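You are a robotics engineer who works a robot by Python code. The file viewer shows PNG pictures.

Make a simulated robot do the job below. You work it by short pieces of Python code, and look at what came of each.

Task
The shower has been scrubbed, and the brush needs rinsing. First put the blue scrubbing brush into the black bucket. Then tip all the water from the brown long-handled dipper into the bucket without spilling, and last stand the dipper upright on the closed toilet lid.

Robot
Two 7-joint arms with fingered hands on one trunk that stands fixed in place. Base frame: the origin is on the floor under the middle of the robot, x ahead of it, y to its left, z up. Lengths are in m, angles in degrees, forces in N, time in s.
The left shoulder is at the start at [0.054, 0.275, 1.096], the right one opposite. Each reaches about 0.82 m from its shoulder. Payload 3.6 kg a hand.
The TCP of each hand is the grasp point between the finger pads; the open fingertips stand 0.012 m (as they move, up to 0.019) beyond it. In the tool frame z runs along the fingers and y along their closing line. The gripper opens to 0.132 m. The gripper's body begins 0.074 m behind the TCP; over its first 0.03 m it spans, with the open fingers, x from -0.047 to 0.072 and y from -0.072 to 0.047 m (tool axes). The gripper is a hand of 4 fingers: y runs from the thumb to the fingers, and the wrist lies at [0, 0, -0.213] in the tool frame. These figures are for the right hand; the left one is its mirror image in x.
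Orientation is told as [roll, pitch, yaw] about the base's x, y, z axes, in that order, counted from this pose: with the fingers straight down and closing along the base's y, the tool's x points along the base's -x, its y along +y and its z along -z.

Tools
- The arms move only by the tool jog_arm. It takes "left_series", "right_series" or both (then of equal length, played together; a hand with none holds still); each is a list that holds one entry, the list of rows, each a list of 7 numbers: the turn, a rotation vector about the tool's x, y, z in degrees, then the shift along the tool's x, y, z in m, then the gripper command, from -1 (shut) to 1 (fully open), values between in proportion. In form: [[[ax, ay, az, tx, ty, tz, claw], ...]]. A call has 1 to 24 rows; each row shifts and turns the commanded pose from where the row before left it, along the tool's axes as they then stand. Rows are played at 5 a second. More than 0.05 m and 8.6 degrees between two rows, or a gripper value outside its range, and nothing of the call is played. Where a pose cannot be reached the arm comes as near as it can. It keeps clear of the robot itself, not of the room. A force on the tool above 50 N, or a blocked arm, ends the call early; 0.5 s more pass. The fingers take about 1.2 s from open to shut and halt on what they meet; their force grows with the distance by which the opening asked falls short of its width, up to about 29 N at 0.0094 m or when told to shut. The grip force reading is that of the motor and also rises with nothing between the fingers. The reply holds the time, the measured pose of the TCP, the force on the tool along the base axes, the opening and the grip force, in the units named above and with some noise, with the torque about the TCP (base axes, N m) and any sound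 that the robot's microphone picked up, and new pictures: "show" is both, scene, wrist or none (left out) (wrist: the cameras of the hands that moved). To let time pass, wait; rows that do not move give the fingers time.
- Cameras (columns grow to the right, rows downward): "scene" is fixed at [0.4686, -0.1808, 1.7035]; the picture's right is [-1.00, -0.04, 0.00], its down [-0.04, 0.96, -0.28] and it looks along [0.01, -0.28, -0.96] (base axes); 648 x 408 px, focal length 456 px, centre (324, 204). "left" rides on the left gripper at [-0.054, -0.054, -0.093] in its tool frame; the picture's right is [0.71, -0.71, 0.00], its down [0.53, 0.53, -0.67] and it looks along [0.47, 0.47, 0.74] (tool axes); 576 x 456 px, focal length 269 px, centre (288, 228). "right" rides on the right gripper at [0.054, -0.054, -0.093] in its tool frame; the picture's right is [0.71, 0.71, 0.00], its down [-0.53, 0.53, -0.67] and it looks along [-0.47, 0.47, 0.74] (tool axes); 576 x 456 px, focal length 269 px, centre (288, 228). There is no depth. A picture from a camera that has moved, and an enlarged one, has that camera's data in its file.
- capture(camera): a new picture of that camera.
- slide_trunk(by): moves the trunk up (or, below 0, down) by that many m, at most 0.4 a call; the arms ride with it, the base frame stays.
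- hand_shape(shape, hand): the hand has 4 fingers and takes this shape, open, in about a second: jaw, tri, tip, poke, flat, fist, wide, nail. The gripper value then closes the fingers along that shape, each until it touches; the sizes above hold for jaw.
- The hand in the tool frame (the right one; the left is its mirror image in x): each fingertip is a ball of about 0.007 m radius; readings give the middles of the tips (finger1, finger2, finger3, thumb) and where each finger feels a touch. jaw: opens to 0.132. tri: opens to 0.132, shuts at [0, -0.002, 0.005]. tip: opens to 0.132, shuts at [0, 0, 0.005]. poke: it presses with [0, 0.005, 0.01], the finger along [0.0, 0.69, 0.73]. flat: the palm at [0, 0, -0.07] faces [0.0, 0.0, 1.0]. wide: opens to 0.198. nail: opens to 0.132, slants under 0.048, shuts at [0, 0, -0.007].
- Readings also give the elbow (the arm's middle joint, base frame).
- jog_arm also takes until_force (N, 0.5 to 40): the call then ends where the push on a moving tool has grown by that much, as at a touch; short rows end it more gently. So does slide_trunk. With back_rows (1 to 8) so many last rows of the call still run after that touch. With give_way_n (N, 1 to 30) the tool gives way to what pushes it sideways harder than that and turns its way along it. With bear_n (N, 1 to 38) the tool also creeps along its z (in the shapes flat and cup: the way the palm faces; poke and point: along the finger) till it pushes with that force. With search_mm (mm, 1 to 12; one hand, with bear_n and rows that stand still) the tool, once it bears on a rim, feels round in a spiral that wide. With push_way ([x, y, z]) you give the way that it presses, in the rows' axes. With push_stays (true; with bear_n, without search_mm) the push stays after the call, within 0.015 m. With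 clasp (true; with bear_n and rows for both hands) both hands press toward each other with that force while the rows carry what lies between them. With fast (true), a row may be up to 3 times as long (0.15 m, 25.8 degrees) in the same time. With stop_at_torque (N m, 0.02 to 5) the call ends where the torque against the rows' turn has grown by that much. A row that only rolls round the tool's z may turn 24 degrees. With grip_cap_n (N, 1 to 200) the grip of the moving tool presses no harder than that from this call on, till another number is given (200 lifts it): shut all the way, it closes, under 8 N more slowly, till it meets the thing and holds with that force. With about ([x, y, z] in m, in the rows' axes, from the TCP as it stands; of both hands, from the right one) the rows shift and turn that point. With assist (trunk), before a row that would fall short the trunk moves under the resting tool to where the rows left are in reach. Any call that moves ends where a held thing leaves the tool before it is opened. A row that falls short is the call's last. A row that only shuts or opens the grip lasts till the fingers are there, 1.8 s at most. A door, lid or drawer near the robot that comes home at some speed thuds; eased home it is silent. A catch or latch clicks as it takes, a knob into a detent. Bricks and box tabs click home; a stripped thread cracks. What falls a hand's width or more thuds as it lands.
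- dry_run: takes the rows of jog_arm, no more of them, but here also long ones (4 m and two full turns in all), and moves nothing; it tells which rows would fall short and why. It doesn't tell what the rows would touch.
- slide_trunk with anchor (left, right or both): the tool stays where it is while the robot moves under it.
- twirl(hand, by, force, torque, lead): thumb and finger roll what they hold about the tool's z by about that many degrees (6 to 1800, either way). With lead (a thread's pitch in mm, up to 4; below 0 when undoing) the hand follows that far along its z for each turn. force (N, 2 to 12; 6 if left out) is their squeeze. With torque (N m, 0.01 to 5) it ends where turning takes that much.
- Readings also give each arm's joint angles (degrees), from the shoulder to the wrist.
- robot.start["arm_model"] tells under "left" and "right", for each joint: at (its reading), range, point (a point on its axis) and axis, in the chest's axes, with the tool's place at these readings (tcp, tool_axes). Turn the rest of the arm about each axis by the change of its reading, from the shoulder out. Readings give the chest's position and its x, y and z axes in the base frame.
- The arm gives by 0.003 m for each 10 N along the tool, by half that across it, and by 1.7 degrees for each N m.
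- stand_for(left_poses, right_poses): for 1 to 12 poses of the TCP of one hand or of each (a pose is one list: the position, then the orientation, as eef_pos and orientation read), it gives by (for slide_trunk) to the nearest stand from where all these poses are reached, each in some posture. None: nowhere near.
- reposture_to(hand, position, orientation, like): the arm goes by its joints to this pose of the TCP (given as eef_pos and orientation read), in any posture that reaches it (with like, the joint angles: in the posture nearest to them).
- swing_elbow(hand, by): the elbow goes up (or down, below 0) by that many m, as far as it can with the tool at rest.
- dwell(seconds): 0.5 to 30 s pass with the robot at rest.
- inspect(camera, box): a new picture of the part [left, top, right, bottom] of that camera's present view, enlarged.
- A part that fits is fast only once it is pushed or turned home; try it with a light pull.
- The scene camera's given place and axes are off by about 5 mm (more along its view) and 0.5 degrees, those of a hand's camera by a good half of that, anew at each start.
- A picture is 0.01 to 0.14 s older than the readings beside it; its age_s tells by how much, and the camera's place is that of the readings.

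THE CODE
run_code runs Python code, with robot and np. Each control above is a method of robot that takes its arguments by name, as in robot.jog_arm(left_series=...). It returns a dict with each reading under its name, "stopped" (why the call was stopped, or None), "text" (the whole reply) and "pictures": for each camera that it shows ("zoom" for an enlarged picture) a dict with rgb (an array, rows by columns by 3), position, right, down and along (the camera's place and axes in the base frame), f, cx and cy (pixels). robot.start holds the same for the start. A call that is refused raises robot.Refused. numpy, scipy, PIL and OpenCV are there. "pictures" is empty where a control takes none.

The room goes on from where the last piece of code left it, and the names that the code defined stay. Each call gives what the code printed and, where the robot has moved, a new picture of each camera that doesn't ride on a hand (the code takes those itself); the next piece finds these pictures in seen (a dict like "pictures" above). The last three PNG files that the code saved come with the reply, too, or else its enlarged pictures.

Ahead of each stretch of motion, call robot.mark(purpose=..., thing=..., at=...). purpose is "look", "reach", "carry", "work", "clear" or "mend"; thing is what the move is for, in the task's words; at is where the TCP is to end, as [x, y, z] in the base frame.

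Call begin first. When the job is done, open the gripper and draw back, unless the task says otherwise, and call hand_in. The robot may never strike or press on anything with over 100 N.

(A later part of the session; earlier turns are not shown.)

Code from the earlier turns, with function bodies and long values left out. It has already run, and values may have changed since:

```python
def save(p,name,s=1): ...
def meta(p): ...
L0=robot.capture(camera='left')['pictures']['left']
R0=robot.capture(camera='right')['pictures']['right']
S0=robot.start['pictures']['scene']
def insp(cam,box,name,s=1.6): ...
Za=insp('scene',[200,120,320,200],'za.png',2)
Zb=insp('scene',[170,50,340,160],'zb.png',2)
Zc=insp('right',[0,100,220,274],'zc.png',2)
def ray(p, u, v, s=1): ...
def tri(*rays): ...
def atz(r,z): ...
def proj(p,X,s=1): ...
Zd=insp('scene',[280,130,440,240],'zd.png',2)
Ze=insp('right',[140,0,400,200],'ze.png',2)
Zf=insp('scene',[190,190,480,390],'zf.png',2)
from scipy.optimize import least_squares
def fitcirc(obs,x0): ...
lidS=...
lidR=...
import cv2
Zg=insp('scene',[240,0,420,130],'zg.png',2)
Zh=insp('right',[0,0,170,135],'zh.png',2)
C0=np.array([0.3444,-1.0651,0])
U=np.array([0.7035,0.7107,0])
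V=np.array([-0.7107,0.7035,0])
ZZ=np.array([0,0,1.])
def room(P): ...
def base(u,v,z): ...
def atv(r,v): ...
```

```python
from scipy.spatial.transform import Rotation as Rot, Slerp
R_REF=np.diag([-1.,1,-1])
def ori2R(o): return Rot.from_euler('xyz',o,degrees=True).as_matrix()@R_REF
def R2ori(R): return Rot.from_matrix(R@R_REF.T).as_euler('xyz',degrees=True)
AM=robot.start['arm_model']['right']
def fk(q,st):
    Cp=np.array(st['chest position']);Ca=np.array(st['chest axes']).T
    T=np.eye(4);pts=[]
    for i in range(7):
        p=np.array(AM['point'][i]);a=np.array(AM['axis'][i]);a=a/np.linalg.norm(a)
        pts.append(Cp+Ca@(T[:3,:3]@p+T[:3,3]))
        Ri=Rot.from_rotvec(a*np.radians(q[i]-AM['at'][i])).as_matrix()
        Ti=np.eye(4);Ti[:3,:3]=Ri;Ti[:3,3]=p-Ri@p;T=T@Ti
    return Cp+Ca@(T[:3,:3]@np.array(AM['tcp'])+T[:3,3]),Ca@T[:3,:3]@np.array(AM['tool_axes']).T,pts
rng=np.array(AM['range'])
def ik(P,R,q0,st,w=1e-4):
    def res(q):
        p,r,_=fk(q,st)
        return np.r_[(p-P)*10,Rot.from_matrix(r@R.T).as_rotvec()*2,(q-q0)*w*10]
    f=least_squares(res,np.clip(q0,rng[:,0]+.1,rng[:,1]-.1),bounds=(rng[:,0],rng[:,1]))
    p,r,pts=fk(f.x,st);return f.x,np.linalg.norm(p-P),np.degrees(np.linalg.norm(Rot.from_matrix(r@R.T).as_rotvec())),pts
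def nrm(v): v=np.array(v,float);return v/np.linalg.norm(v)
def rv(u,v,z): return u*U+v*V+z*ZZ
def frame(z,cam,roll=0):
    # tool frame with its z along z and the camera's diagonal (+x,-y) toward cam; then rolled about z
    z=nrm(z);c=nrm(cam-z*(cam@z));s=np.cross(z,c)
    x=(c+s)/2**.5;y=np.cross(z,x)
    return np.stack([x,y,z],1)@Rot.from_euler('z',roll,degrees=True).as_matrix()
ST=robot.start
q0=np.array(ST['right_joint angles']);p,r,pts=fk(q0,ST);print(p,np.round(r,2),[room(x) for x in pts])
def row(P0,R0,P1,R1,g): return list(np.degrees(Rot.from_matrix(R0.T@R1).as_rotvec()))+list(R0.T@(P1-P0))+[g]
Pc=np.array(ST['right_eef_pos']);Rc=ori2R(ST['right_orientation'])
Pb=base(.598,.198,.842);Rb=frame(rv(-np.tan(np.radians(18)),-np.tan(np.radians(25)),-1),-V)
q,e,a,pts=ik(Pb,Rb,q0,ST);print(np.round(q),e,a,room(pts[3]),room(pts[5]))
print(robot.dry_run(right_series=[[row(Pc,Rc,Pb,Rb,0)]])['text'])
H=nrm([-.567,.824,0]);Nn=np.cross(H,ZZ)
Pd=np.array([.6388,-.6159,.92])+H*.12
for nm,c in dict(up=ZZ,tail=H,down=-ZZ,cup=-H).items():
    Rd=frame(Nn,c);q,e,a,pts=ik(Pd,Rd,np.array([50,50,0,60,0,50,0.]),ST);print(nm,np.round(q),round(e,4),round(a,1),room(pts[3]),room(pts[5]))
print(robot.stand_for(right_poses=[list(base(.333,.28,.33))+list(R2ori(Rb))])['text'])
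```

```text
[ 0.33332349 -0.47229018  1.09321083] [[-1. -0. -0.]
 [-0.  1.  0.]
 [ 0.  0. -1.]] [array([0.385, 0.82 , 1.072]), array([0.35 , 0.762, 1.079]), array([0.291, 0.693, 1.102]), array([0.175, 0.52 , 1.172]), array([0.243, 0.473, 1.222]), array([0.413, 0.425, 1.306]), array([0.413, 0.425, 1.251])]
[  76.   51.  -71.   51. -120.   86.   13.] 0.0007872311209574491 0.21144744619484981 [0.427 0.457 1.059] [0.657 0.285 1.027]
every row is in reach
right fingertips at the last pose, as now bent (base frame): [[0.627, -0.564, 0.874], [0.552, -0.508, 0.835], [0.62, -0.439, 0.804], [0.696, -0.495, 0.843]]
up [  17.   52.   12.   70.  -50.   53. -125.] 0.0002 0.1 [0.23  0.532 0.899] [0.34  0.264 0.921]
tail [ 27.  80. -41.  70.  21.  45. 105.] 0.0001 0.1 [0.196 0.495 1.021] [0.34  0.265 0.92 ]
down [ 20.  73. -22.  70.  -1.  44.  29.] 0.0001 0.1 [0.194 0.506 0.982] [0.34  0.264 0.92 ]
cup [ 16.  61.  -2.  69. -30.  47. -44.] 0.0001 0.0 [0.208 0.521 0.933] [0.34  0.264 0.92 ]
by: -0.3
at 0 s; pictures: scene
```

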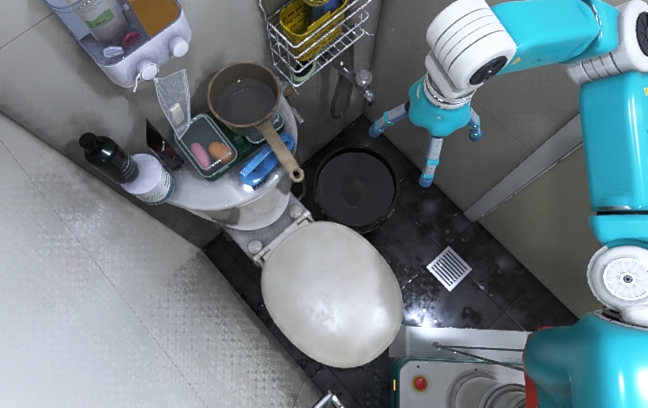

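```python
from scipy.interpolate import CubicSpline, PchipInterpolator
from scipy.spatial.transform import RotationSpline
def G(w): return float(np.clip(w/0.066-1,-1,1))
CMD=dict(P=Pc.copy(),R=Rc.copy(),g=1.0)
def plan(way,vmax=0.035,amax=7.0,ease=True,start=None,n=None):
    s0=start or CMD
    Ps=[s0['P']]+[np.array(w[0],float) for w in way];Rs=[s0['R']]+[w[1] for w in way];gs=[s0['g']]+[w[2] for w in way]
    d=[max(np.linalg.norm(Ps[i+1]-Ps[i])/vmax,np.degrees(Rot.from_matrix(Rs[i].T@Rs[i+1]).magnitude())/amax,1e-3) for i in range(len(way))]
    t=np.r_[0,np.cumsum(d)]
    fp=PchipInterpolator(t,np.array([room_exact(p) for p in Ps]));fr=Slerp(t,Rot.from_matrix(np.array(Rs)))
    N=n or max(2,int(np.ceil(t[-1]*(1.25 if ease else 1))))
    while True:
        x=np.arange(1,N+1)/N
        if ease: x=x-0.6*np.sin(2*np.pi*x)/(2*np.pi)*(0.6 if ease is True else ease)
        tt=np.clip(x*t[-1],0,t[-1])
        out=[(base(*fp(k)),fr(k).as_matrix(),float(np.interp(k,t,gs))) for k in tt]
        rows=torows(out,s0)
        if all(np.linalg.norm(r[:3])<8.5 and np.linalg.norm(r[3:6])<.0495 for r in rows): return out
        N+=1
def room_exact(P): P=np.array(P)-C0; return np.linalg.solve(np.stack([U,V,ZZ],1),P)
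def torows(out,s0=None):
    s0=s0 or CMD;P,R=s0['P'],s0['R'];rows=[]
    for p,r,g in out: rows.append([float(x) for x in row(P,R,p,r,g)]);P,R=p,r
    return rows
def status(r):
    global ST
    ST=r
    P=np.array(r['right_eef_pos']);R=ori2R(r['right_orientation'])
    print('t',r['time'],'stopped',r['stopped'],'room',room(P),'err mm',np.round((P-CMD['P'])*1e3,1),'deg',np.round(np.degrees(Rot.from_matrix(R@CMD['R'].T).as_rotvec()),1))
    print(' F',r['right_force'],'T',r['right_ft_torque'],'w',r['right_width'],'grip',r['right_finger_force'],'q',r['right_joint angles'],'elbow',room(r['right_elbow']))
    extra=[l for l in r['text'].split('\n') if not l.startswith(('left_','right_','time','chest axes'))]
    print(' ',extra)
def play(out,**kw):
    assert len(out)<=24,len(out)
    r=robot.jog_arm(right_series=[torows(out)],**kw)
    CMD.update(P=out[-1][0],R=out[-1][1],g=out[-1][2]);status(r)
    if r['stopped']: CMD.update(P=np.array(r['right_eef_pos']),R=ori2R(r['right_orientation']))
    return r
def cap(name,s=2,cam='right'):
    p=robot.capture(camera=cam)['pictures'][cam];save(p,name,s);return p
zb=Rb[:,2];hover=Pb-0.12*zb
full=plan([(base(.585,.315,1.035),Slerp([0,1],Rot.from_matrix([Rc,Rb]))(0.8).as_matrix(),G(.06)),(hover,Rb,G(.054))])
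for p,r,g in full: print(room(p),round(g,2))
print(robot.dry_run(right_series=[torows(full)])['text'])
k=int(len(full)*.62)
robot.mark(purpose='reach',thing='blue scrubbing brush',at=[float(x) for x in Pb])
r=play(full[:k]);R1=cap('r1.png')
```

```text
[0.423 0.421 1.091] 0.95
[0.431 0.419 1.091] 0.9
[0.441 0.417 1.09 ] 0.84
[0.451 0.413 1.089] 0.78
[0.463 0.408 1.087] 0.71
[0.477 0.402 1.084] 0.62
[0.491 0.393 1.081] 0.53
[0.506 0.383 1.076] 0.44
[0.521 0.372 1.07 ] 0.34
[0.537 0.359 1.063] 0.23
[0.552 0.346 1.055] 0.13
[0.566 0.333 1.047] 0.04
[0.58  0.32  1.039] -0.05
[0.591 0.308 1.029] -0.1
[0.602 0.295 1.014] -0.12
[0.611 0.282 0.996] -0.14
[0.618 0.269 0.978] -0.15
[0.625 0.258 0.962] -0.17
[0.632 0.247 0.946] -0.18
every row is in reach
right fingertips at the last pose, as now bent (base frame): [[0.616, -0.506, 0.979], [0.541, -0.45, 0.939], [0.609, -0.381, 0.908], [0.685, -0.437, 0.947]]
t 3.3 stopped None room [0.552 0.347 1.056] err mm [-1.3  1.   1.1] deg [ 0.1 -0.1 -0. ]
 F [0.2, -0.6, 0.9] T [-0.04, 0.0, 0.0] w 0.0737 grip 0.1 q [107.9, 75.1, -86.8, 87.2, -84.1, 109.2, 61.9] elbow [0.332 0.473 1.217]
  ["right joints allow a turn about the tool's z of: [110.0, -230.0]", 'trunk travel left (down, up): [-0.348, 0.327]', 'chest position: [0.0131, 0.0001, 1.0717]']
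at 3 s; pictures: scene, r1.png
```

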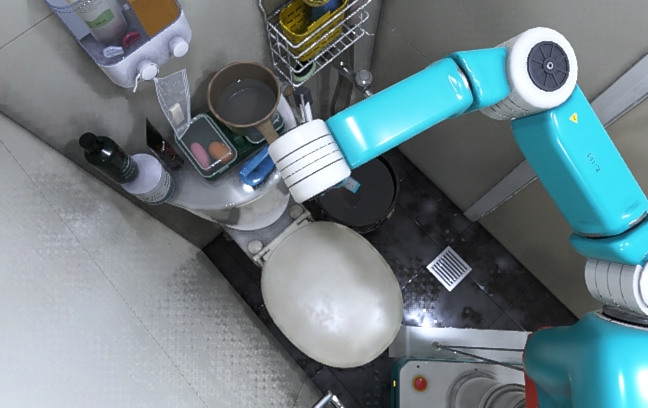

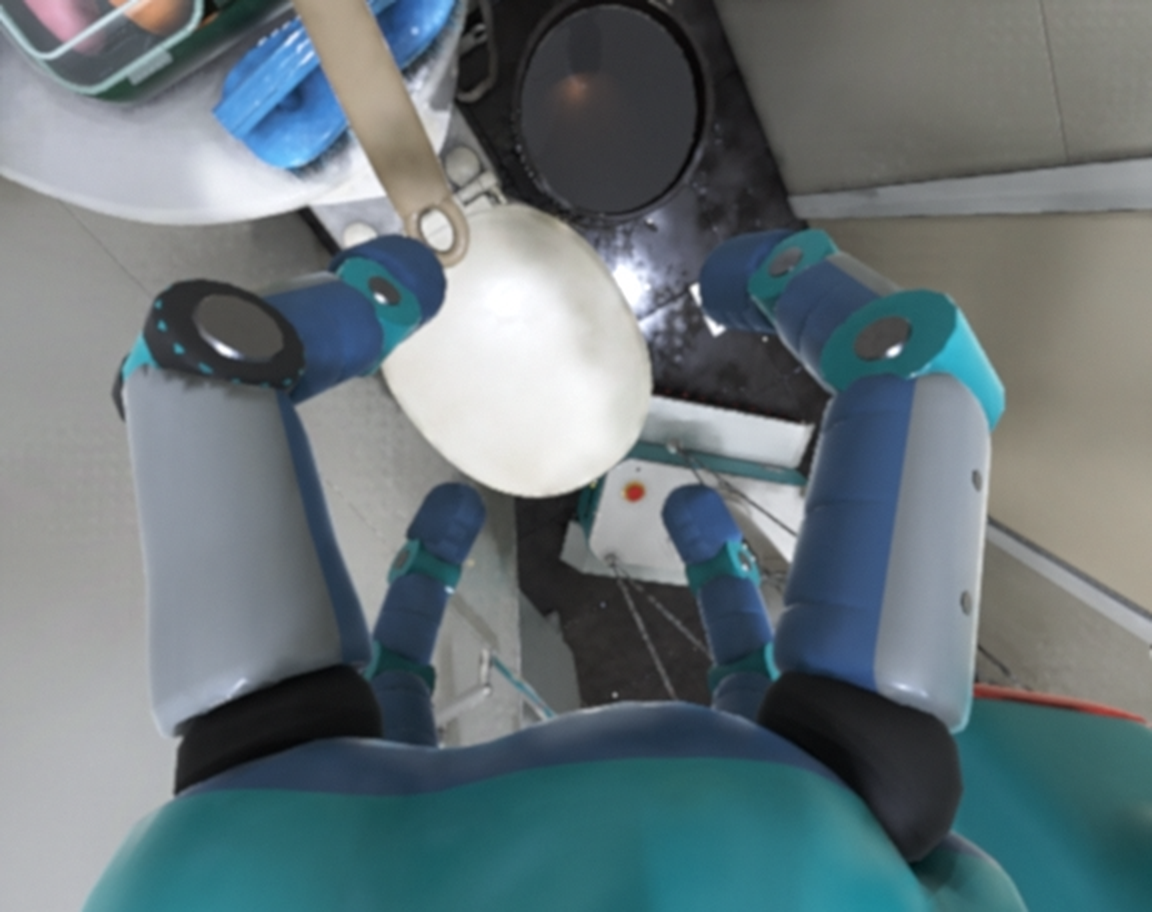

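```python
def toolray(u,v,s=2):
    rt=nrm([1,1,0]);al=nrm([-.4718,.4718,.7433]);dn=np.cross(al,rt)
    return np.array([.054,-.054,-.093]),nrm(al+rt*(u/s-288)/268.9+dn*(v/s-228)/268.9)
def aty(r,y): o,d=r;return np.round(o+d*(y-o[1])/d[1],4)
for off in(-.008,-.01,-.012):
  print(off,'f1 knuckle',aty(toolray(882,338),off),'distal joint',aty(toolray(787,262),off),'tip',aty(toolray(702,280),0),'base',aty(toolray(860,760),off),'outer',aty(toolray(1003,410),off+.004))
  print('   open: knuckle',aty(toolray(680,247,1.5),off),'distal',aty(toolray(669,143,1.5),off))
print('f3 knuckle',aty(toolray(400,665),0),'distal',aty(toolray(425,570),0),'tip',aty(toolray(455,485),0), 'tipw',aty(toolray(410,520),0),aty(toolray(485,520),0))
print(ST['right_fingertips'])
Zj=insp('right',[90,0,260,140],'zj.png',2)
```

```text
-0.008 f1 knuckle [ 0.0568 -0.008  -0.039 ] distal joint [ 0.0536 -0.008  -0.0121] tip [0.0384 0.     0.0186] base [ 0.0381 -0.008  -0.0783] outer [ 0.0608 -0.004  -0.0525]
   open: knuckle [ 0.0591 -0.008  -0.0401] distal [ 0.0688 -0.008  -0.0144]
-0.01 f1 knuckle [ 0.0566 -0.01   -0.0414] distal joint [ 0.0536 -0.01   -0.0156] tip [0.0384 0.     0.0186] base [ 0.0387 -0.01   -0.0789] outer [ 0.0605 -0.006  -0.0541]
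   open: knuckle [ 0.0589 -0.01   -0.0424] distal [ 0.0682 -0.01   -0.0178]
-0.012 f1 knuckle [ 0.0565 -0.012  -0.0437] distal joint [ 0.0536 -0.012  -0.0191] tip [0.0384 0.     0.0186] base [ 0.0394 -0.012  -0.0795] outer [ 0.0602 -0.008  -0.0557]
   open: knuckle [ 0.0586 -0.012  -0.0447] distal [ 0.0676 -0.012  -0.0212]
f3 knuckle [-0.0561  0.     -0.0343] distal [-0.0556  0.     -0.0086] tip [-0.0503 -0.      0.0189] tipw [-0.0744  0.      0.0203] [-0.0311  0.     -0.0066]
[[0.0435, 0.0008, 0.0063], [0.0004, 0.0433, 0.0059], [-0.0423, 0.0001, 0.0057], [0.0003, -0.0433, 0.0052]]
zj.png {'position': [0.5084, -0.4647, 1.1685], 'right': [-0.9674, -0.2211, 0.123], 'down': [-0.1581, 0.9078, 0.3885], 'along': [-0.1976, 0.3564, -0.9132], 'f': 875.8, 'cx': 656.1, 'cy': 742.6, 'age_s': 0.035, 'rgb': (456, 576, 3)}
at 3 s; pictures: zj.png
```

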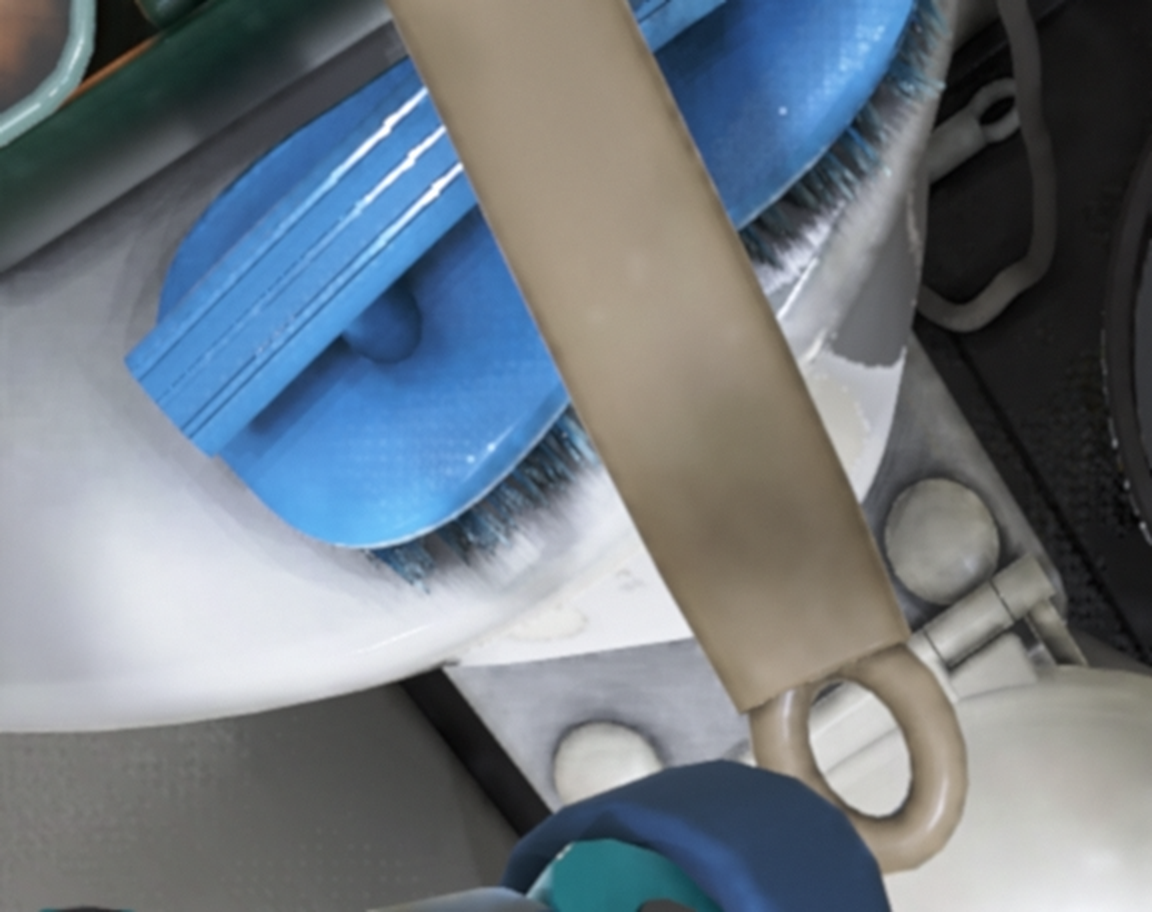

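```python
def T(n,*rays):
    t=tri(*rays);print(n,t[0],t[1],room(t[0]));return t[0]
T('arch tip back',ray(Za,443,537,2),ray(Zj,125,357,2))
T('arch tip front',ray(Za,497,582,2),ray(Zj,210,456,2))
T('post',ray(Za,600,505,2),ray(Zj,382,322,2),ray(Zc,780,510,2))
T('bristle',ray(Za,600,724,2),ray(Zj,422,588,2),ray(Zc,918,525,2))
T('ring',ray(Za,1018,555,2),ray(Zj,860,748,2),ray(Zc,975,635,2))
T('endR',ray(Za,1046,481,2),ray(Zj,908,640,2),ray(Zc,932,590,2))
T('endL',ray(Za,938,547,2),ray(Zj,742,713,2),ray(Zc,932,668,2))
T('knob1',ray(Zd,172,605,2),ray(Zj,940,540,2),ray(Ze,320,402,2))
for z in(.84,.845,.85,.855):
  print(z,'back',room(atz(ray(Zj,420,85,2),z)),room(atz(ray(Zj,260,232,2),z)),'front',room(atz(ray(Zj,475,205,2),z)),room(atz(ray(Zj,340,338,2),z)),'| scene back',room(atz(ray(Za,600,372,2),z)),room(atz(ray(Za,520,452,2),z)),'front',room(atz(ray(Za,660,418,2),z)),room(atz(ray(Za,580,498,2),z)))
```

```text
arch tip back [ 0.6491 -0.4836  0.8519] [0.0017, 0.0017] [0.628 0.193 0.852]
arch tip front [ 0.6372 -0.4737  0.8541] [0.0013, 0.0013] [0.626 0.208 0.854]
post [ 0.625  -0.502   0.8218] [0.0019, 0.0019, 0.0019] [0.598 0.197 0.822]
bristle [ 0.6263 -0.4646  0.7922] [0.002, 0.0023, 0.0013] [0.625 0.222 0.792]
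ring [ 0.5326 -0.4584  0.9217] [0.0021, 0.0023, 0.0005] [0.564 0.293 0.922]
endR [ 0.5285 -0.4726  0.9206] [0.0022, 0.0025, 0.0007] [0.551 0.286 0.921]
endL [ 0.5471 -0.4596  0.9235] [0.0026, 0.0022, 0.0017] [0.573 0.282 0.924]
knob1 [ 0.5666 -0.5213  0.4204] [0.002, 0.0025, 0.001] [0.543 0.225 0.42 ]
0.84 back [0.571 0.183 0.84 ] [0.603 0.185 0.84 ] front [0.575 0.198 0.84 ] [0.603 0.201 0.84 ] | scene back [0.581 0.184 0.84 ] [0.604 0.186 0.84 ] front [0.579 0.2   0.84 ] [0.601 0.202 0.84 ]
0.845 back [0.571 0.185 0.845] [0.602 0.187 0.845] front [0.574 0.2   0.845] [0.602 0.202 0.845] | scene back [0.582 0.186 0.845] [0.604 0.188 0.845] front [0.579 0.202 0.845] [0.602 0.204 0.845]
0.85 back [0.57  0.187 0.85 ] [0.601 0.189 0.85 ] front [0.574 0.201 0.85 ] [0.601 0.204 0.85 ] | scene back [0.583 0.188 0.85 ] [0.605 0.19  0.85 ] front [0.58  0.204 0.85 ] [0.603 0.206 0.85 ]
0.855 back [0.57  0.189 0.855] [0.6   0.19  0.855] front [0.573 0.203 0.855] [0.6   0.205 0.855] | scene back [0.583 0.19  0.855] [0.606 0.192 0.855] front [0.581 0.206 0.855] [0.603 0.208 0.855]
at 3 s; pictures: none, as the robot has not moved
```

```python
def fingers(P,R,w):
    rt=.007+w/2
    kn=np.interp(rt,[.007,.022,.034,.0435,.073],[.036,.047,.053,.057,.059]);di=np.interp(rt,[.007,.022,.034,.0435,.073],[.022,.036,.046,.0536,.068])
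    ch=np.array([[.039,-.078],[kn,-.041],[di,-.016],[rt,.005]]);rad=[.012,.012,.011,.009]
    out=[]
    for a in([1,0],[0,1],[-1,0],[0,-1]):
        pts=[]
        for i in range(3):
            for t in np.linspace(0,1,6):
                r_,z_=ch[i]*(1-t)+ch[i+1]*t
                pts.append(np.r_[P+R@np.array([a[0]*r_,a[1]*r_,z_]),rad[i]*(1-t)+rad[i+1]*t])
        out.append(np.array(pts))
    return out
def handpts(P,R,w):
    f=np.vstack(fingers(P,R,w))
    b=[np.r_[P+R@np.array([.035*np.cos(a),.035*np.sin(a),z_]),.013] for a in np.linspace(0,2*np.pi,16,endpoint=False) for z_ in(-.087,-.11,-.14,-.17,-.21)]
    c=[np.r_[P+R@np.array([.054,-.054,-.1]),.027]]
    return np.vstack([f,b,c])
CUP=np.array([.6395,-.6159,.927]);RING=np.array([.5322,-.4585,.922]);H=nrm((RING-CUP)*[1,1,0]);Nn=np.cross(H,ZZ)
def dipperpts():
    pts=[CUP+[.071*np.cos(a),.071*np.sin(a),0] for a in np.linspace(0,6.283,80)]
    pts+=[CUP+[(.066-.1*d)*np.cos(a),(.066-.1*d)*np.sin(a),-d] for a in np.linspace(0,6.283,60) for d in np.linspace(.005,.09,10)]
    pts+=[CUP+H*s+Nn*l*(.0125+max(0,.085-s)*.3)+ZZ*dz for s in np.linspace(.068,.207,45) for l in(-1,0,1) for dz in(-.003,-.014)]
    return np.array(pts)
DP=dipperpts()
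def clear(P,R,w,O=None):
    O=DP if O is None else O
    h=handpts(P,R,w);d=np.linalg.norm(h[:,None,:3]-O[None],axis=2)-h[:,3:4];return d.min()
A=nrm(rv(1,.08,0));Bv=np.cross(ZZ,A)
qn=np.array(ST['right_joint angles'])
for gam,bet in[(18,25),(22,20),(25,20),(25,25),(28,22),(25,30),(30,30),(20,35)]:
  for uu in(.6,.606):
    P=base(uu,.197+(uu-.6)*.08,.845);zt=-A*np.tan(np.radians(gam))-Bv*np.tan(np.radians(bet))-ZZ
    R=frame(zt,-np.cross(nrm(zt),A)*np.sign(np.cross(nrm(zt),A)@V))
    q,e,a,pts=ik(P,R,qn,ST)
    print(gam,bet,uu,'clear',[round(min(clear(P-s*R[:,2],R,.046) for s in np.linspace(0,.1,11)),4),round(clear(P+ZZ*.015,R,.028),4)],'tips z',[round(f[-1,2],3) for f in fingers(P,R,.046)],[round(f[-1,2],3) for f in fingers(P,R,.028)],np.round(q),round(e,4))
```

```text
18 25 0.6 clear [np.float64(0.0005), np.float64(0.005)] tips z [np.float64(0.855), np.float64(0.837), np.float64(0.826), np.float64(0.844)] [np.float64(0.851), np.float64(0.838), np.float64(0.831), np.float64(0.843)] [  87.   54.  -97.   54. -102.   75.   21.] 0.0004
18 25 0.606 clear [np.float64(0.0061), np.float64(0.0103)] tips z [np.float64(0.855), np.float64(0.837), np.float64(0.826), np.float64(0.844)] [np.float64(0.851), np.float64(0.838), np.float64(0.831), np.float64(0.843)] [  87.   53.  -97.   52. -101.   75.   21.] 0.0004
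22 20 0.6 clear [np.float64(0.0064), np.float64(0.0079)] tips z [np.float64(0.855), np.float64(0.84), np.float64(0.826), np.float64(0.841)] [np.float64(0.851), np.float64(0.84), np.float64(0.831), np.float64(0.841)] [ 87.  47. -97.  40. -98.  80.  12.] 0.0007
22 20 0.606 clear [np.float64(0.012), np.float64(0.0131)] tips z [np.float64(0.855), np.float64(0.84), np.float64(0.826), np.float64(0.841)] [np.float64(0.851), np.float64(0.84), np.float64(0.831), np.float64(0.841)] [ 87.  46. -96.  38. -98.  81.  11.] 0.0008
25 20 0.6 clear [np.float64(0.01), np.float64(0.01)] tips z [np.float64(0.856), np.float64(0.841), np.float64(0.825), np.float64(0.84)] [np.float64(0.851), np.float64(0.841), np.float64(0.83), np.float64(0.84)] [ 87.  44. -98.  35. -98.  82.  11.] 0.0009
25 20 0.606 clear [np.float64(0.0156), np.float64(0.0153)] tips z [np.float64(0.856), np.float64(0.841), np.float64(0.825), np.float64(0.84)] [np.float64(0.851), np.float64(0.841), np.float64(0.83), np.float64(0.84)] [ 87.  42. -98.  32. -98.  82.  10.] 0.001
25 25 0.6 clear [np.float64(0.0097), np.float64(0.0107)] tips z [np.float64(0.857), np.float64(0.839), np.float64(0.824), np.float64(0.842)] [np.float64(0.852), np.float64(0.84), np.float64(0.829), np.float64(0.842)] [  87.   48.  -99.   46. -102.   80.   20.] 0.0005
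25 25 0.606 clear [np.float64(0.0151), np.float64(0.0159)] tips z [np.float64(0.857), np.float64(0.839), np.float64(0.824), np.float64(0.842)] [np.float64(0.852), np.float64(0.84), np.float64(0.829), np.float64(0.842)] [  87.   47.  -99.   44. -102.   80.   19.] 0.0006
28 22 0.6 clear [np.float64(0.0133), np.float64(0.0125)] tips z [np.float64(0.857), np.float64(0.842), np.float64(0.824), np.float64(0.84)] [np.float64(0.852), np.float64(0.841), np.float64(0.829), np.float64(0.84)] [  87.   42.  -99.   34. -100.   83.   13.] 0.0009
28 22 0.606 clear [np.float64(0.0188), np.float64(0.0176)] tips z [np.float64(0.857), np.float64(0.842), np.float64(0.824), np.float64(0.84)] [np.float64(0.852), np.float64(0.841), np.float64(0.829), np.float64(0.84)] [ 87.  41. -99.  32. -99.  83.  12.] 0.0011
25 30 0.6 clear [np.float64(0.0089), np.float64(0.0113)] tips z [np.float64(0.858), np.float64(0.837), np.float64(0.823), np.float64(0.845)] [np.float64(0.853), np.float64(0.838), np.float64(0.829), np.float64(0.844)] [  88.   51. -101.   54. -106.   77.   28.] 0.0003
25 30 0.606 clear [np.float64(0.0142), np.float64(0.0164)] tips z [np.float64(0.858), np.float64(0.837), np.float64(0.823), np.float64(0.845)] [np.float64(0.853), np.float64(0.838), np.float64(0.829), np.float64(0.844)] [  88.   50. -100.   52. -106.   78.   27.] 0.0004
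30 30 0.6 clear [np.float64(0.0152), np.float64(0.0154)] tips z [np.float64(0.86), np.float64(0.839), np.float64(0.822), np.float64(0.844)] [np.float64(0.854), np.float64(0.839), np.float64(0.828), np.float64(0.843)] [  88.   47. -102.   47. -106.   81.   26.] 0.0005
30 30 0.606 clear [np.float64(0.0207), np.float64(0.0204)] tips z [np.float64(0.86), np.float64(0.839), np.float64(0.822), np.float64(0.844)] [np.float64(0.854), np.float64(0.839), np.float64(0.828), np.float64(0.843)] [  88.   45. -102.   45. -105.   81.   25.] 0.0005
20 35 0.6 clear [np.float64(0.0001), np.float64(0.0063)] tips z [np.float64(0.858), np.float64(0.834), np.float64(0.824), np.float64(0.848)] [np.float64(0.853), np.float64(0.836), np.float64(0.829), np.float64(0.846)] [  88.   57. -101.   65. -112.   72.   36.] 0.0002
20 35 0.606 clear [np.float64(0.0059), np.float64(0.012)] tips z [np.float64(0.858), np.float64(0.834), np.float64(0.824), np.float64(0.848)] [np.float64(0.853), np.float64(0.836), np.float64(0.829), np.float64(0.846)] [  88.   56. -101.   64. -112.   72.   36.] 0.0002
at 3 s; pictures: none, as the robot has not moved
```

```python
def brushpose(gam,bet,uu,vv,z):
    P=base(uu,vv,z);zt=-A*np.tan(np.radians(gam))-Bv*np.tan(np.radians(bet))-ZZ
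    c=np.cross(nrm(zt),A);c=-c*np.sign(c@V)
    return P,frame(zt,c)
Pb,Rb=brushpose(21,19,.605,.1975,.846)
hover=Pb-.065*Rb[:,2]
path=plan([(base(.622,.275,.985),Slerp([0,1],Rot.from_matrix([CMD['R'],Rb]))(0.85).as_matrix(),G(.05)),(hover,Rb,G(.046))])
for p,r,g in path: print(room(p),round(clear(p,r,(g+1)*.066),3))
print(robot.dry_run(right_series=[torows(path+[(Pb,Rb,G(.046))])])['text'])
r=play(path);R2=cap('r2.png')
```

```text
[0.565 0.337 1.049] 0.107
[0.581 0.327 1.04 ] 0.099
[0.598 0.313 1.027] 0.09
[0.614 0.295 1.008] 0.071
[0.622 0.276 0.986] 0.052
[0.624 0.258 0.963] 0.034
[0.625 0.242 0.94 ] 0.024
[0.625 0.229 0.92 ] 0.02
[0.626 0.219 0.904] 0.019
every row is in reach
right fingertips at the last pose, as now bent (base frame): [[0.629, -0.536, 0.862], [0.585, -0.499, 0.842], [0.627, -0.459, 0.822], [0.672, -0.496, 0.843]]
t 5.6 stopped None room [0.626 0.221 0.907] err mm [-0.9  1.2  3.6] deg [-0.1 -0.1  0.1]
 F [0.6, -0.2, 0.1] T [0.03, 0.01, 0.01] w 0.0462 grip 0.1 q [94.3, 49.2, -97.0, 46.0, -95.1, 87.4, 14.1] elbow [0.463 0.469 1.13 ]
  ["right joints allow a turn about the tool's z of: [160.0, -180.0]", 'trunk travel left (down, up): [-0.348, 0.327]', 'chest position: [0.0142, -0.0, 1.0687]']
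at 6 s; pictures: scene, r2.png
```

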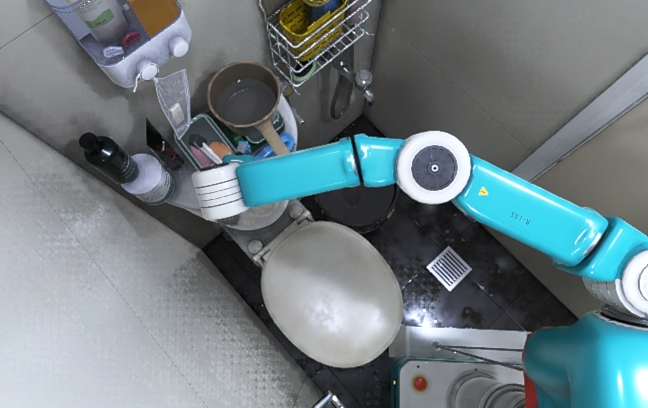

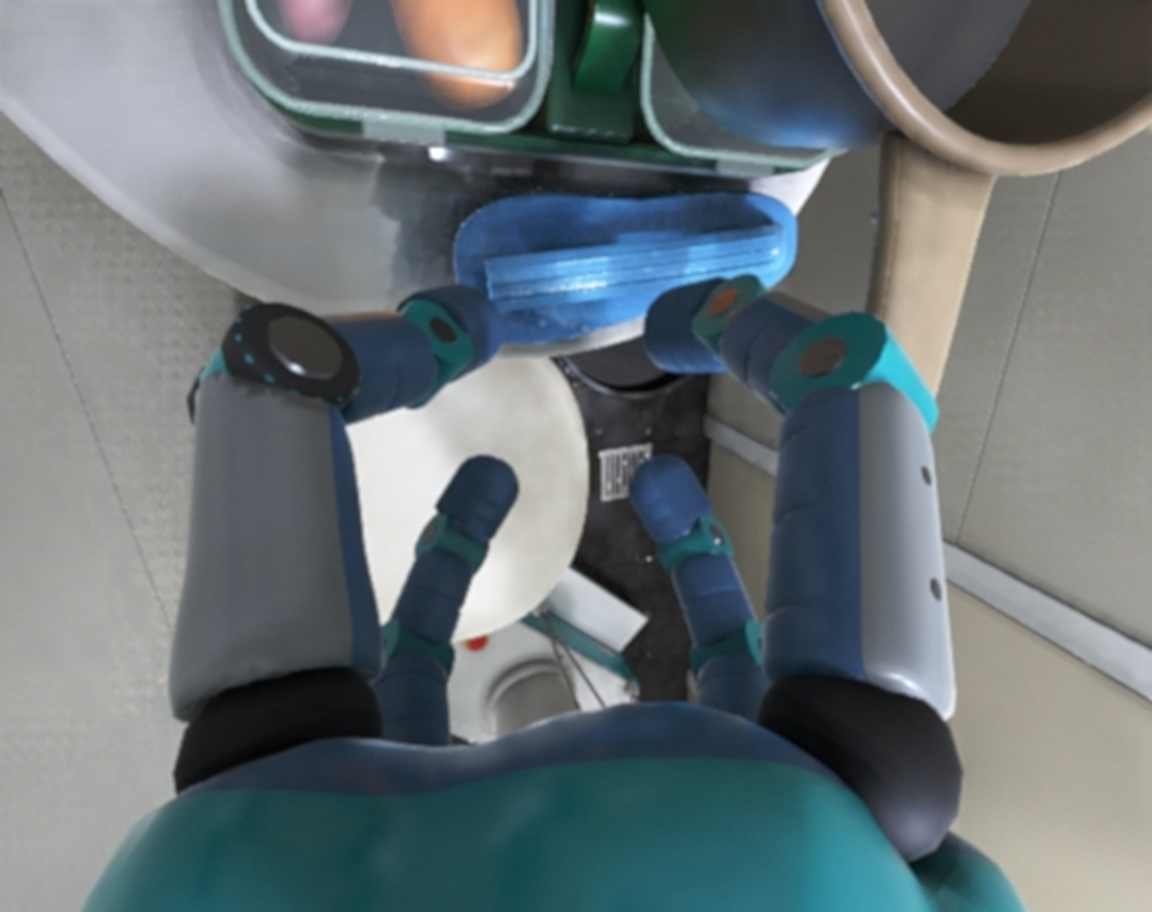

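```python
Zk=insp('right',[210,60,420,200],'zk.png',2)
Zl=insp('right',[380,20,576,220],'zl.png',2)
print(proj(Zk,[base(.628,.193,.852),base(.626,.208,.854),Pb],2))
```

```text
zk.png {'position': [0.6817, -0.468, 1.0132], 'right': [-0.6898, -0.6481, 0.3227], 'down': [-0.5497, 0.7589, 0.3491], 'along': [-0.4712, 0.0634, -0.8798], 'f': 737.5, 'cx': 213.9, 'cy': 496.8, 'age_s': 0.018, 'rgb': (456, 576, 3)}
zl.png {'position': [0.6817, -0.468, 1.0132], 'right': [-0.6898, -0.6481, 0.3227], 'down': [-0.5497, 0.7589, 0.3491], 'along': [-0.4712, 0.0634, -0.8798], 'f': 613.0, 'cx': -80.6, 'cy': 474.2, 'age_s': 0.018, 'rgb': (456, 576, 3)}
[[241.27618934 524.43008289]
 [274.50138013 668.41941128]
 [429.64617658 549.38142887]]
at 6 s; pictures: zk.png, zl.png
```

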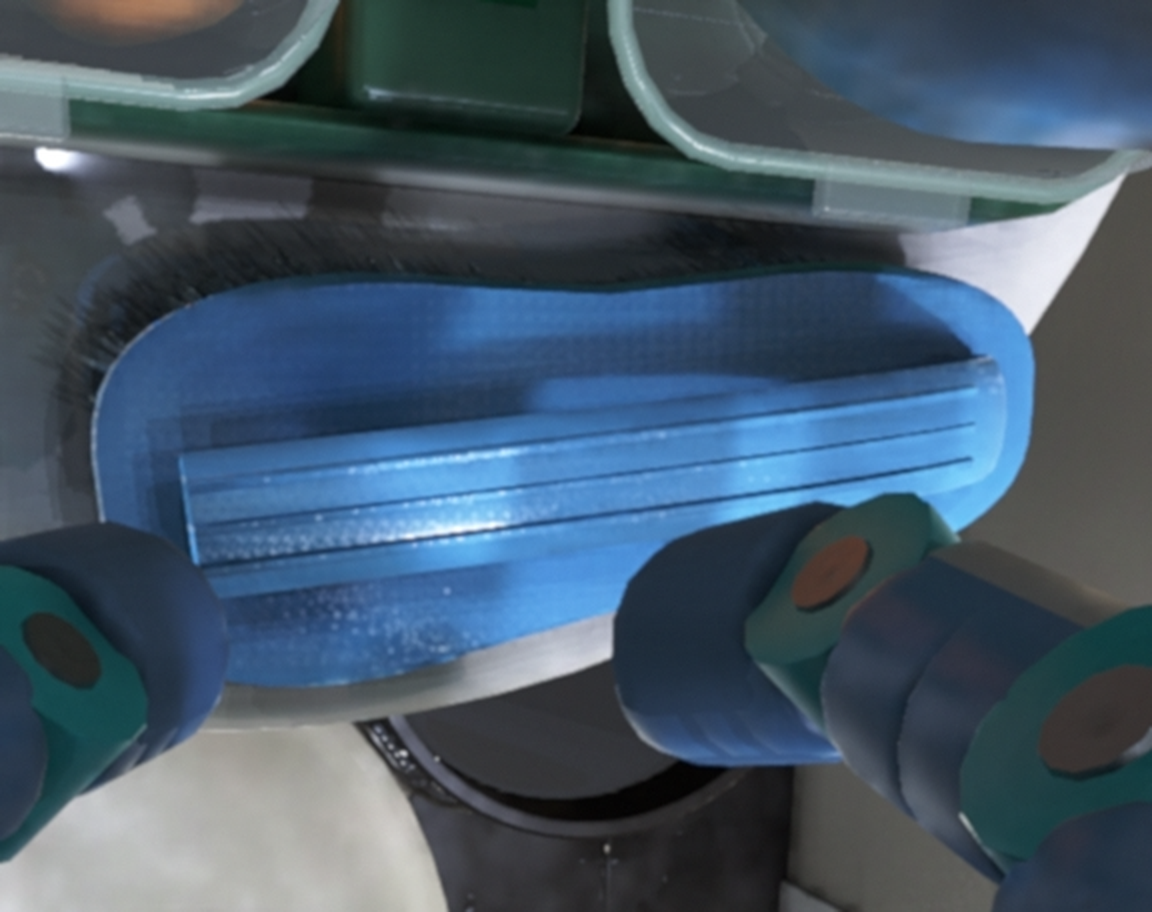

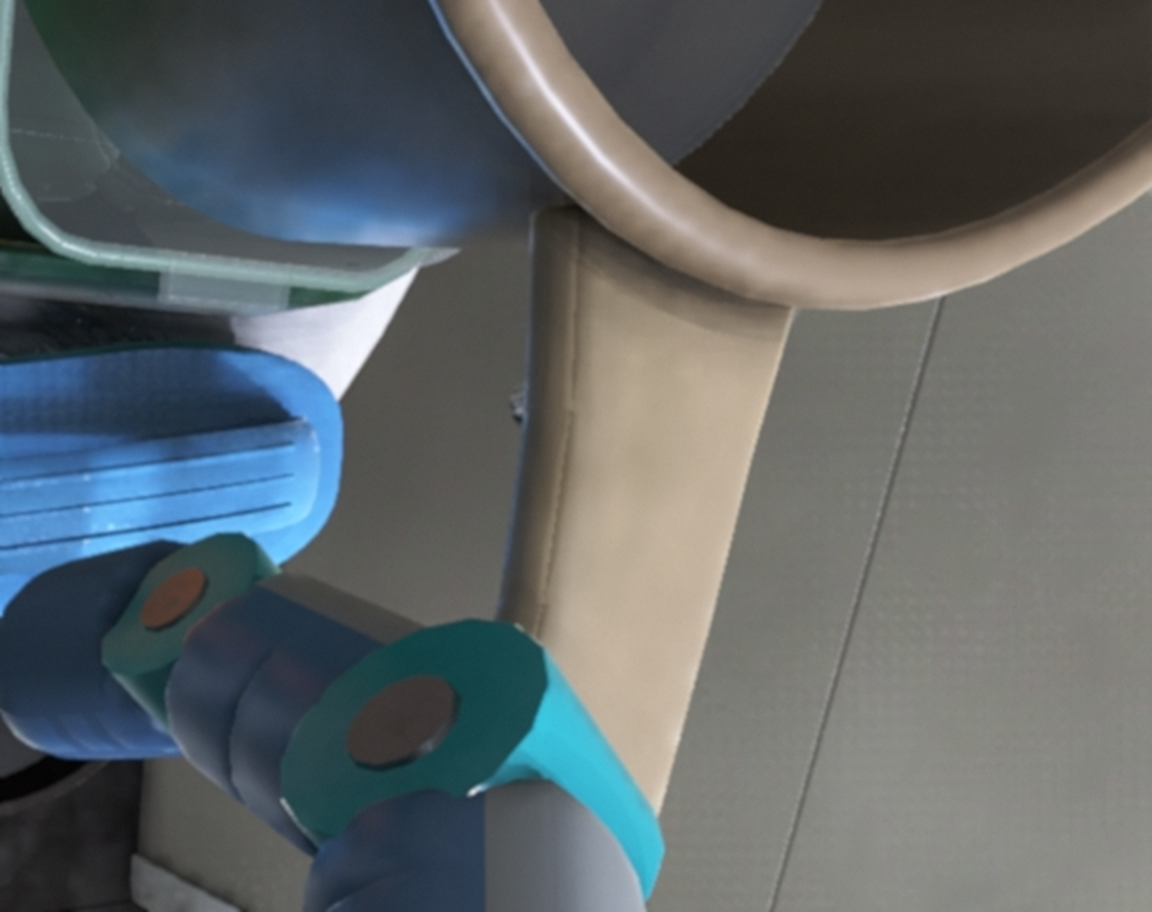

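```python
T('tip back jk',ray(Zj,125,357,2),ray(Zk,180,455,2))
T('tip back ak',ray(Za,443,537,2),ray(Zk,180,455,2))
T('tip back all',ray(Za,443,537,2),ray(Zj,125,357,2),ray(Zk,180,455,2))
T('tip front all',ray(Za,497,582,2),ray(Zj,210,456,2),ray(Zk,200,598,2))
T('tip front jk',ray(Zj,210,456,2),ray(Zk,200,598,2))
T('latch',ray(Za,280,500,2),ray(R1,150,68,2),ray(R2,403,130,2))
T('latch',ray(R1,150,68,2),ray(R2,403,130,2))
T('handle root R',ray(Zb,752,505,2),ray(Zl,795,310,2))
T('drain',ray(Zf,1115,320,2),ray(R2,626,472,2))
print(room(atz(ray(Zf,1115,320,2),0)),room(atz(ray(R2,626,472,2),0)))
T('red',ray(Zf,995,790,2),ray(R1,634,492,2),ray(R0,620,142,1.5),ray(L0,494,66,1.5))
for z in(.838,.842,.846,.85):
  print(z,[room(atz(ray(Zk,u,v,2),z)).tolist() for u,v in[(190,525),(450,493),(975,424)]])
```

```text
tip back jk [ 0.6563 -0.4853  0.839 ] [0.0001, 0.0001] [0.631 0.186 0.839]
tip back ak [ 0.6536 -0.488   0.8303] [0.0024, 0.0024] [0.628 0.186 0.83 ]
tip back all [ 0.6543 -0.4859  0.8392] [0.0039, 0.0019, 0.0022] [0.63  0.187 0.839]
tip front all [ 0.6426 -0.4758  0.8399] [0.0042, 0.0018, 0.0025] [0.629 0.203 0.84 ]
tip front jk [ 0.6447 -0.4749  0.8389] [0.0001, 0.0001] [0.631 0.202 0.839]
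latch [ 0.6921 -0.499   0.8196] [0.0041, 0.0012, 0.0032] [0.647 0.151 0.82 ]
latch [ 0.6956 -0.4989  0.8147] [0.0004, 0.0004] [0.649 0.149 0.815]
handle root R [ 0.59   -0.5743  0.9105] [0.0001, 0.0001] [0.522 0.171 0.91 ]
drain [ 0.0091 -0.4381 -0.0088] [0.0017, 0.0017] [ 0.21   0.679 -0.009]
[0.211 0.678 0.   ] [0.215 0.675 0.   ]
red [ 0.1771 -0.0522  0.2486] [0.0009, 0.0028, 0.002, 0.0038] [0.602 0.831 0.249]
0.838 [[0.631, 0.194, 0.838], [0.599, 0.192, 0.838], [0.525, 0.187, 0.838]]
0.842 [[0.632, 0.194, 0.842], [0.601, 0.192, 0.842], [0.528, 0.187, 0.842]]
0.846 [[0.632, 0.193, 0.846], [0.602, 0.192, 0.846], [0.532, 0.187, 0.846]]
0.85 [[0.633, 0.193, 0.85], [0.604, 0.191, 0.85], [0.535, 0.187, 0.85]]
at 6 s; pictures: none, as the robot has not moved
```

```python
OBS={
'tipb':[(Za,443,537),(Zj,125,357),(Zk,180,455)],
'tipf':[(Za,497,582),(Zj,210,456),(Zk,200,598)],
'ring':[(Za,1018,555),(Zj,860,748),(Zc,975,635)],
'endR':[(Za,1046,481),(Zj,908,640),(Zc,932,590)],
'endL':[(Za,938,547),(Zj,742,713)],
'knob1':[(Zd,172,605),(Zj,940,540),(Ze,320,402)],
'bristle':[(Za,600,724),(Zj,422,588)],
'post':[(Za,600,505),(Zj,382,322)],
'latch':[(Za,280,500),(R1,150,68),(R2,403,130)],
'drain':[(Zf,1115,320),(R2,626,472)],
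'red':[(Zf,995,790),(R1,634,492),(R0,620/1.5*2,142/1.5*2)],
'rack':[(Zg,440,541),(Zh,160,262)],'hook':[(Zg,456,591),(Zh,298,283)],'spray':[(Zg,388,568),(Zh,215,340)],
'groove':[(Za,467,552),(Zk,190,525)],
}
def isscene(p): return abs(p['position'][2]-1.7035)<1e-3
def corr(p,c):
    M=np.stack([p['right'],p['down'],p['along']],1);M2=M@Rot.from_rotvec(c[3:]).as_matrix()
    q=dict(p);q['position']=np.array(p['position'])+M@c[:3];q['right'],q['down'],q['along']=M2.T;return q
def BA():
    names=list(OBS);X0=np.array([tri(*[ray(p,u,v,2) for p,u,v in OBS[n]])[0] for n in names])
    def res(x):
        cs,ch=x[:6],x[6:12];X=x[12:].reshape(-1,3);r=list(cs/np.r_[.004,.004,.007,[.007]*3])+list(ch/np.r_[[.0025]*3,[.004]*3])
        for n,P in zip(names,X):
            for p,u,v in OBS[n]:
                q=corr(p,cs if isscene(p) else ch);e=(proj(q,P,2)[0]-[u,v])/(2*p['f'])
                d=np.linalg.norm(P-q['position'])
                r+=list(e/np.hypot(3/(2*p['f']),.0007/d+(0 if isscene(p) else .0015)))
        return r
    f=least_squares(res,np.r_[np.zeros(12),X0.ravel()],loss='soft_l1')
    return f.x[:6],f.x[6:12],dict(zip(names,f.x[12:].reshape(-1,3))),f
CS,CH,XS,f=BA();print(np.round(CS,4),np.round(CH,4),f.cost)
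for n in XS: print(n,np.round(XS[n],4),room(XS[n]))
def cc(p): return corr(p,CS if isscene(p) else CH)
print('dipper rim outer',fitcirc([(cc(Zb),[(290,340),(575,80),(838,320),(560,573),(400,140),(750,135),(760,495),(370,505)],2),(cc(Zc),[(0,250),(150,307),(300,410),(0,680),(150,735),(280,750)],2),(cc(Zl),[(440,10),(560,180),(700,280),(850,309),(1000,280),(1150,188)],2)],[.63,-.6,.92,.08]))
print('dipper water',fitcirc([(cc(Zb),[(380,410),(600,216),(803,370),(440,280),(730,255)],2),(cc(Zc),[(0,412),(100,500),(200,565),(310,597)],2),(cc(Zl),[(680,160),(760,85),(820,5)],2)],[.63,-.6,.88,.07]))
print('dipper bottom',fitcirc([(cc(Zb),[(500,612),(580,640),(660,632)],2),(cc(Zl),[(40,10),(130,165),(250,228),(380,245)],2),(cc(Zc),[(100,172),(200,156),(300,178)],2)],[.63,-.6,.84,.06]))
print('bucket rim outer',fitcirc([(cc(Zd),[(301,420),(620,110),(940,400),(620,720),(400,190),(850,200),(380,620),(850,630)],2),(cc(Ze),[(135,10),(200,130),(300,205),(400,226),(500,200),(590,90),(610,20)],2),(cc(Zk),[(420,765),(560,836),(700,812)],2),(cc(R1),[(514,110),(712,100),(620,222)],2)],[.38,-.63,.3,.13]))
print('bucket water',fitcirc([(cc(Zd),[(335,420),(610,166),(900,440),(420,238),(800,240),(850,595)],2),(cc(Ze),[(172,0),(230,105),(300,168),(390,196),(480,175),(560,90),(593,0)],2),(cc(Zk),[(480,783),(570,800),(660,775)],2)],[.38,-.63,.3,.13]))
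for z in(.838,.842):
  print(z,[room(atz(ray(cc(Zk),u,v,2),z)).tolist() for u,v in[(190,525),(450,493),(975,424)]])
```

```text
[-0.0018  0.0004 -0.0045 -0.002  -0.0029 -0.0018] [ 0.0006 -0.0004  0.0006  0.0006 -0.0014 -0.0008] 1.9975000917894548
tipb [ 0.6563 -0.4855  0.8381] [0.631 0.186 0.838]
tipf [ 0.6444 -0.4754  0.8388] [0.63  0.202 0.839]
ring [ 0.5352 -0.4579  0.9177] [0.566 0.292 0.918]
endR [ 0.531  -0.4722  0.917 ] [0.553 0.284 0.917]
endL [ 0.5498 -0.4587  0.9175] [0.575 0.281 0.917]
knob1 [ 0.5713 -0.5221  0.4064] [0.546 0.221 0.406]
bristle [ 0.6309 -0.4638  0.7846] [0.629 0.219 0.785]
post [ 0.6301 -0.5023  0.8113] [0.601 0.193 0.811]
latch [ 0.6952 -0.4995  0.8144] [0.649 0.149 0.814]
drain [ 0.0141 -0.4357 -0.0068] [ 0.215  0.678 -0.007]
red [ 0.178  -0.0475  0.2362] [0.606 0.834 0.236]
rack [ 0.5602 -0.7313  0.7599] [0.389 0.081 0.76 ]
hook [ 0.5541 -0.718   0.7459] [0.394 0.095 0.746]
spray [ 0.5809 -0.73    0.74  ] [0.405 0.068 0.74 ]
groove [ 0.6507 -0.4809  0.8401] [0.631 0.193 0.84 ]
dipper rim outer (array([ 0.6459, -0.6175,  0.9215,  0.0717]), np.float64(0.0016))
dipper water (array([ 0.6461, -0.6172,  0.8747,  0.0586]), np.float64(0.0019))
dipper bottom (array([ 0.6454, -0.618 ,  0.845 ,  0.0558]), np.float64(0.001))
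bucket rim outer (array([ 0.3893, -0.6405,  0.3249,  0.1375]), np.float64(0.004))
bucket water (array([ 0.3902, -0.6398,  0.2923,  0.124 ]), np.float64(0.0017))
0.838 [[0.631, 0.194, 0.838], [0.599, 0.192, 0.838], [0.525, 0.187, 0.838]]
0.842 [[0.631, 0.193, 0.842], [0.601, 0.191, 0.842], [0.528, 0.187, 0.842]]
at 6 s; pictures: none, as the robot has not moved
```

```python
CUP=np.array([.6459,-.6175,.9215]);RING=XS['ring'];H=nrm((RING-CUP)*[1,1,0]);Nn=np.cross(H,ZZ);DP=dipperpts()
Pb,Rb=brushpose(21,19,.609,.1928,.8345)
err=np.array(ST['right_eef_pos'])-CMD['P']
tgt=Pb-err*.7
path=plan([(tgt-.035*Rb[:,2],Rb,G(.046)),(tgt,Rb,G(.046))],vmax=.018)
print([round(clear(p+err,r,.046),3) for p,r,g in path])
r=play(path,until_force=4)
print('target',room(Pb));R3=cap('r3.png')
```

```text
[np.float64(0.016), np.float64(0.015), np.float64(0.013), np.float64(0.015), np.float64(0.018), np.float64(0.019)]
t 9.1 stopped None room [0.611 0.195 0.836] err mm [-0.5  3.9  4.1] deg [ 0.1 -0.2  0.2]
 F [0.5, 0.8, 2.7] T [0.07, -0.01, -0.01] w 0.0461 grip 0.0 q [86.3, 43.7, -96.9, 33.5, -95.5, 79.5, 8.6] elbow [0.481 0.475 1.078]
  ["right joints allow a turn about the tool's z of: [160.0, -180.0]", 'trunk travel left (down, up): [-0.348, 0.327]', 'chest position: [0.0139, 0.0003, 1.0688]']
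target [0.609 0.193 0.834]
at 9 s; pictures: scene, r3.png
```

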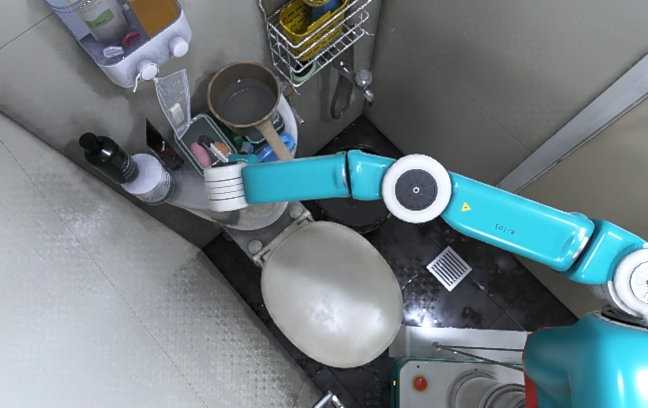

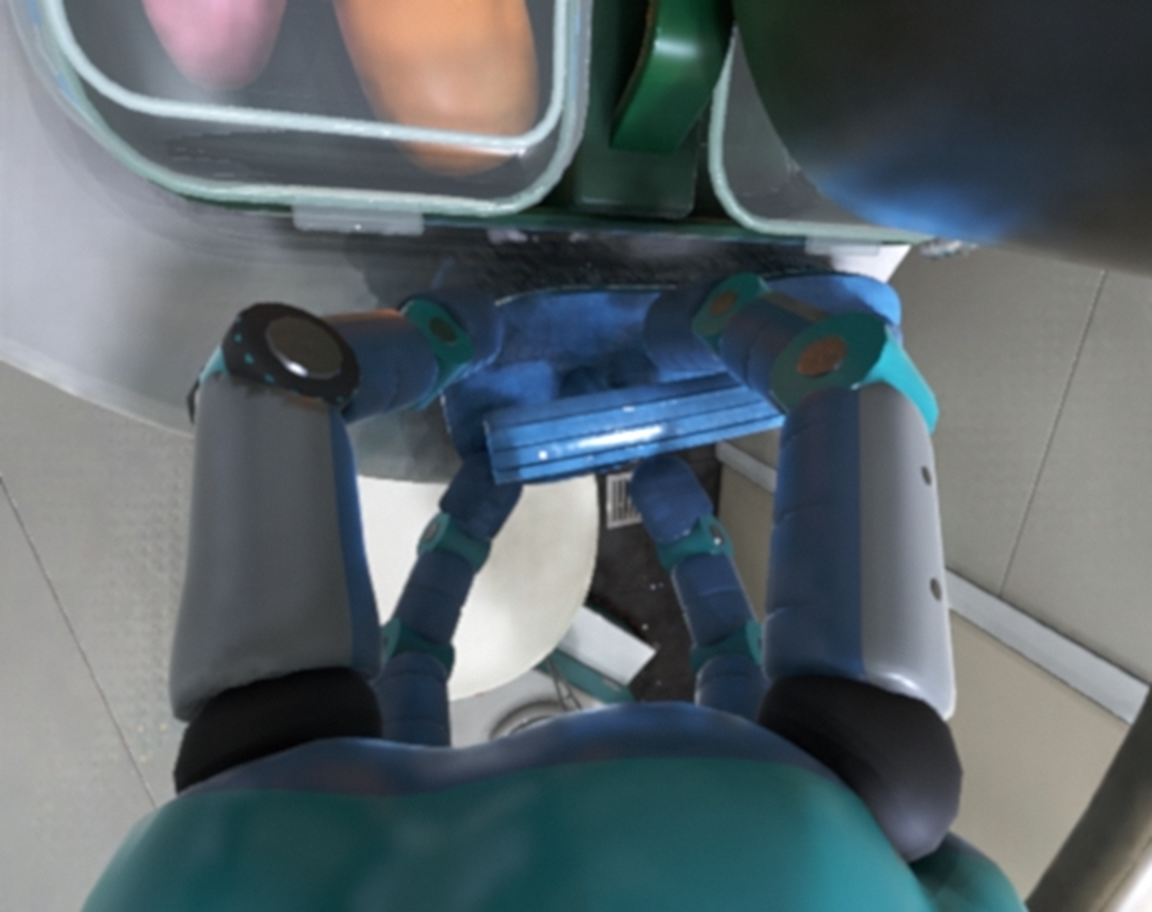

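```python
tb=T('tipb',ray(cc(Zj),125,357,2),ray(cc(Zk),180,455,2),ray(cc(R3),485,420,2))
tf=T('tipf',ray(cc(Zj),210,456,2),ray(cc(Zk),200,598,2),ray(cc(R3),497,482,2))
def tips(r):
    P=np.array(r['right_eef_pos']);R=ori2R(r['right_orientation']);return [room(P+R@np.array(t)).tolist() for t in r['right_fingertips']]
print(tips(ST))
r=play([(CMD['P'],CMD['R'],-1.0)],grip_cap_n=12)
print(tips(r),r['right_fingertips']);R4=cap('r4.png')
```

```text
tipb [ 0.6561 -0.4856  0.8391] [0.0001, 0.0001, 0.0002] [0.631 0.186 0.839]
tipf [ 0.6447 -0.4756  0.8378] [0.0004, 0.0004, 0.0005] [0.63  0.201 0.838]
[[0.592, 0.174, 0.845], [0.588, 0.214, 0.831], [0.627, 0.211, 0.819], [0.631, 0.172, 0.832]]
t 11.0 stopped None room [0.61  0.195 0.834] err mm [-2.   2.9  2. ] deg [-0.1 -0.1  0.1]
 F [-0.5, 0.1, 0.1] T [0.04, 0.02, 0.02] w 0.0024 grip 12.4 q [86.2, 43.7, -97.0, 33.4, -95.5, 79.5, 8.6] elbow [0.48  0.473 1.08 ]
  ["right joints allow a turn about the tool's z of: [160.0, -180.0]", 'trunk travel left (down, up): [-0.348, 0.327]', 'chest position: [0.0142, -0.0001, 1.0687]']
[[0.603, 0.188, 0.832], [0.595, 0.205, 0.83], [0.613, 0.199, 0.825], [0.613, 0.188, 0.829]] [[0.0078, -0.0004, 0.0058], [0.0005, 0.0171, 0.0051], [-0.0086, 0.0007, 0.0056], [0.0001, -0.0078, 0.0062]]
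at 11 s; pictures: scene, r4.png
```

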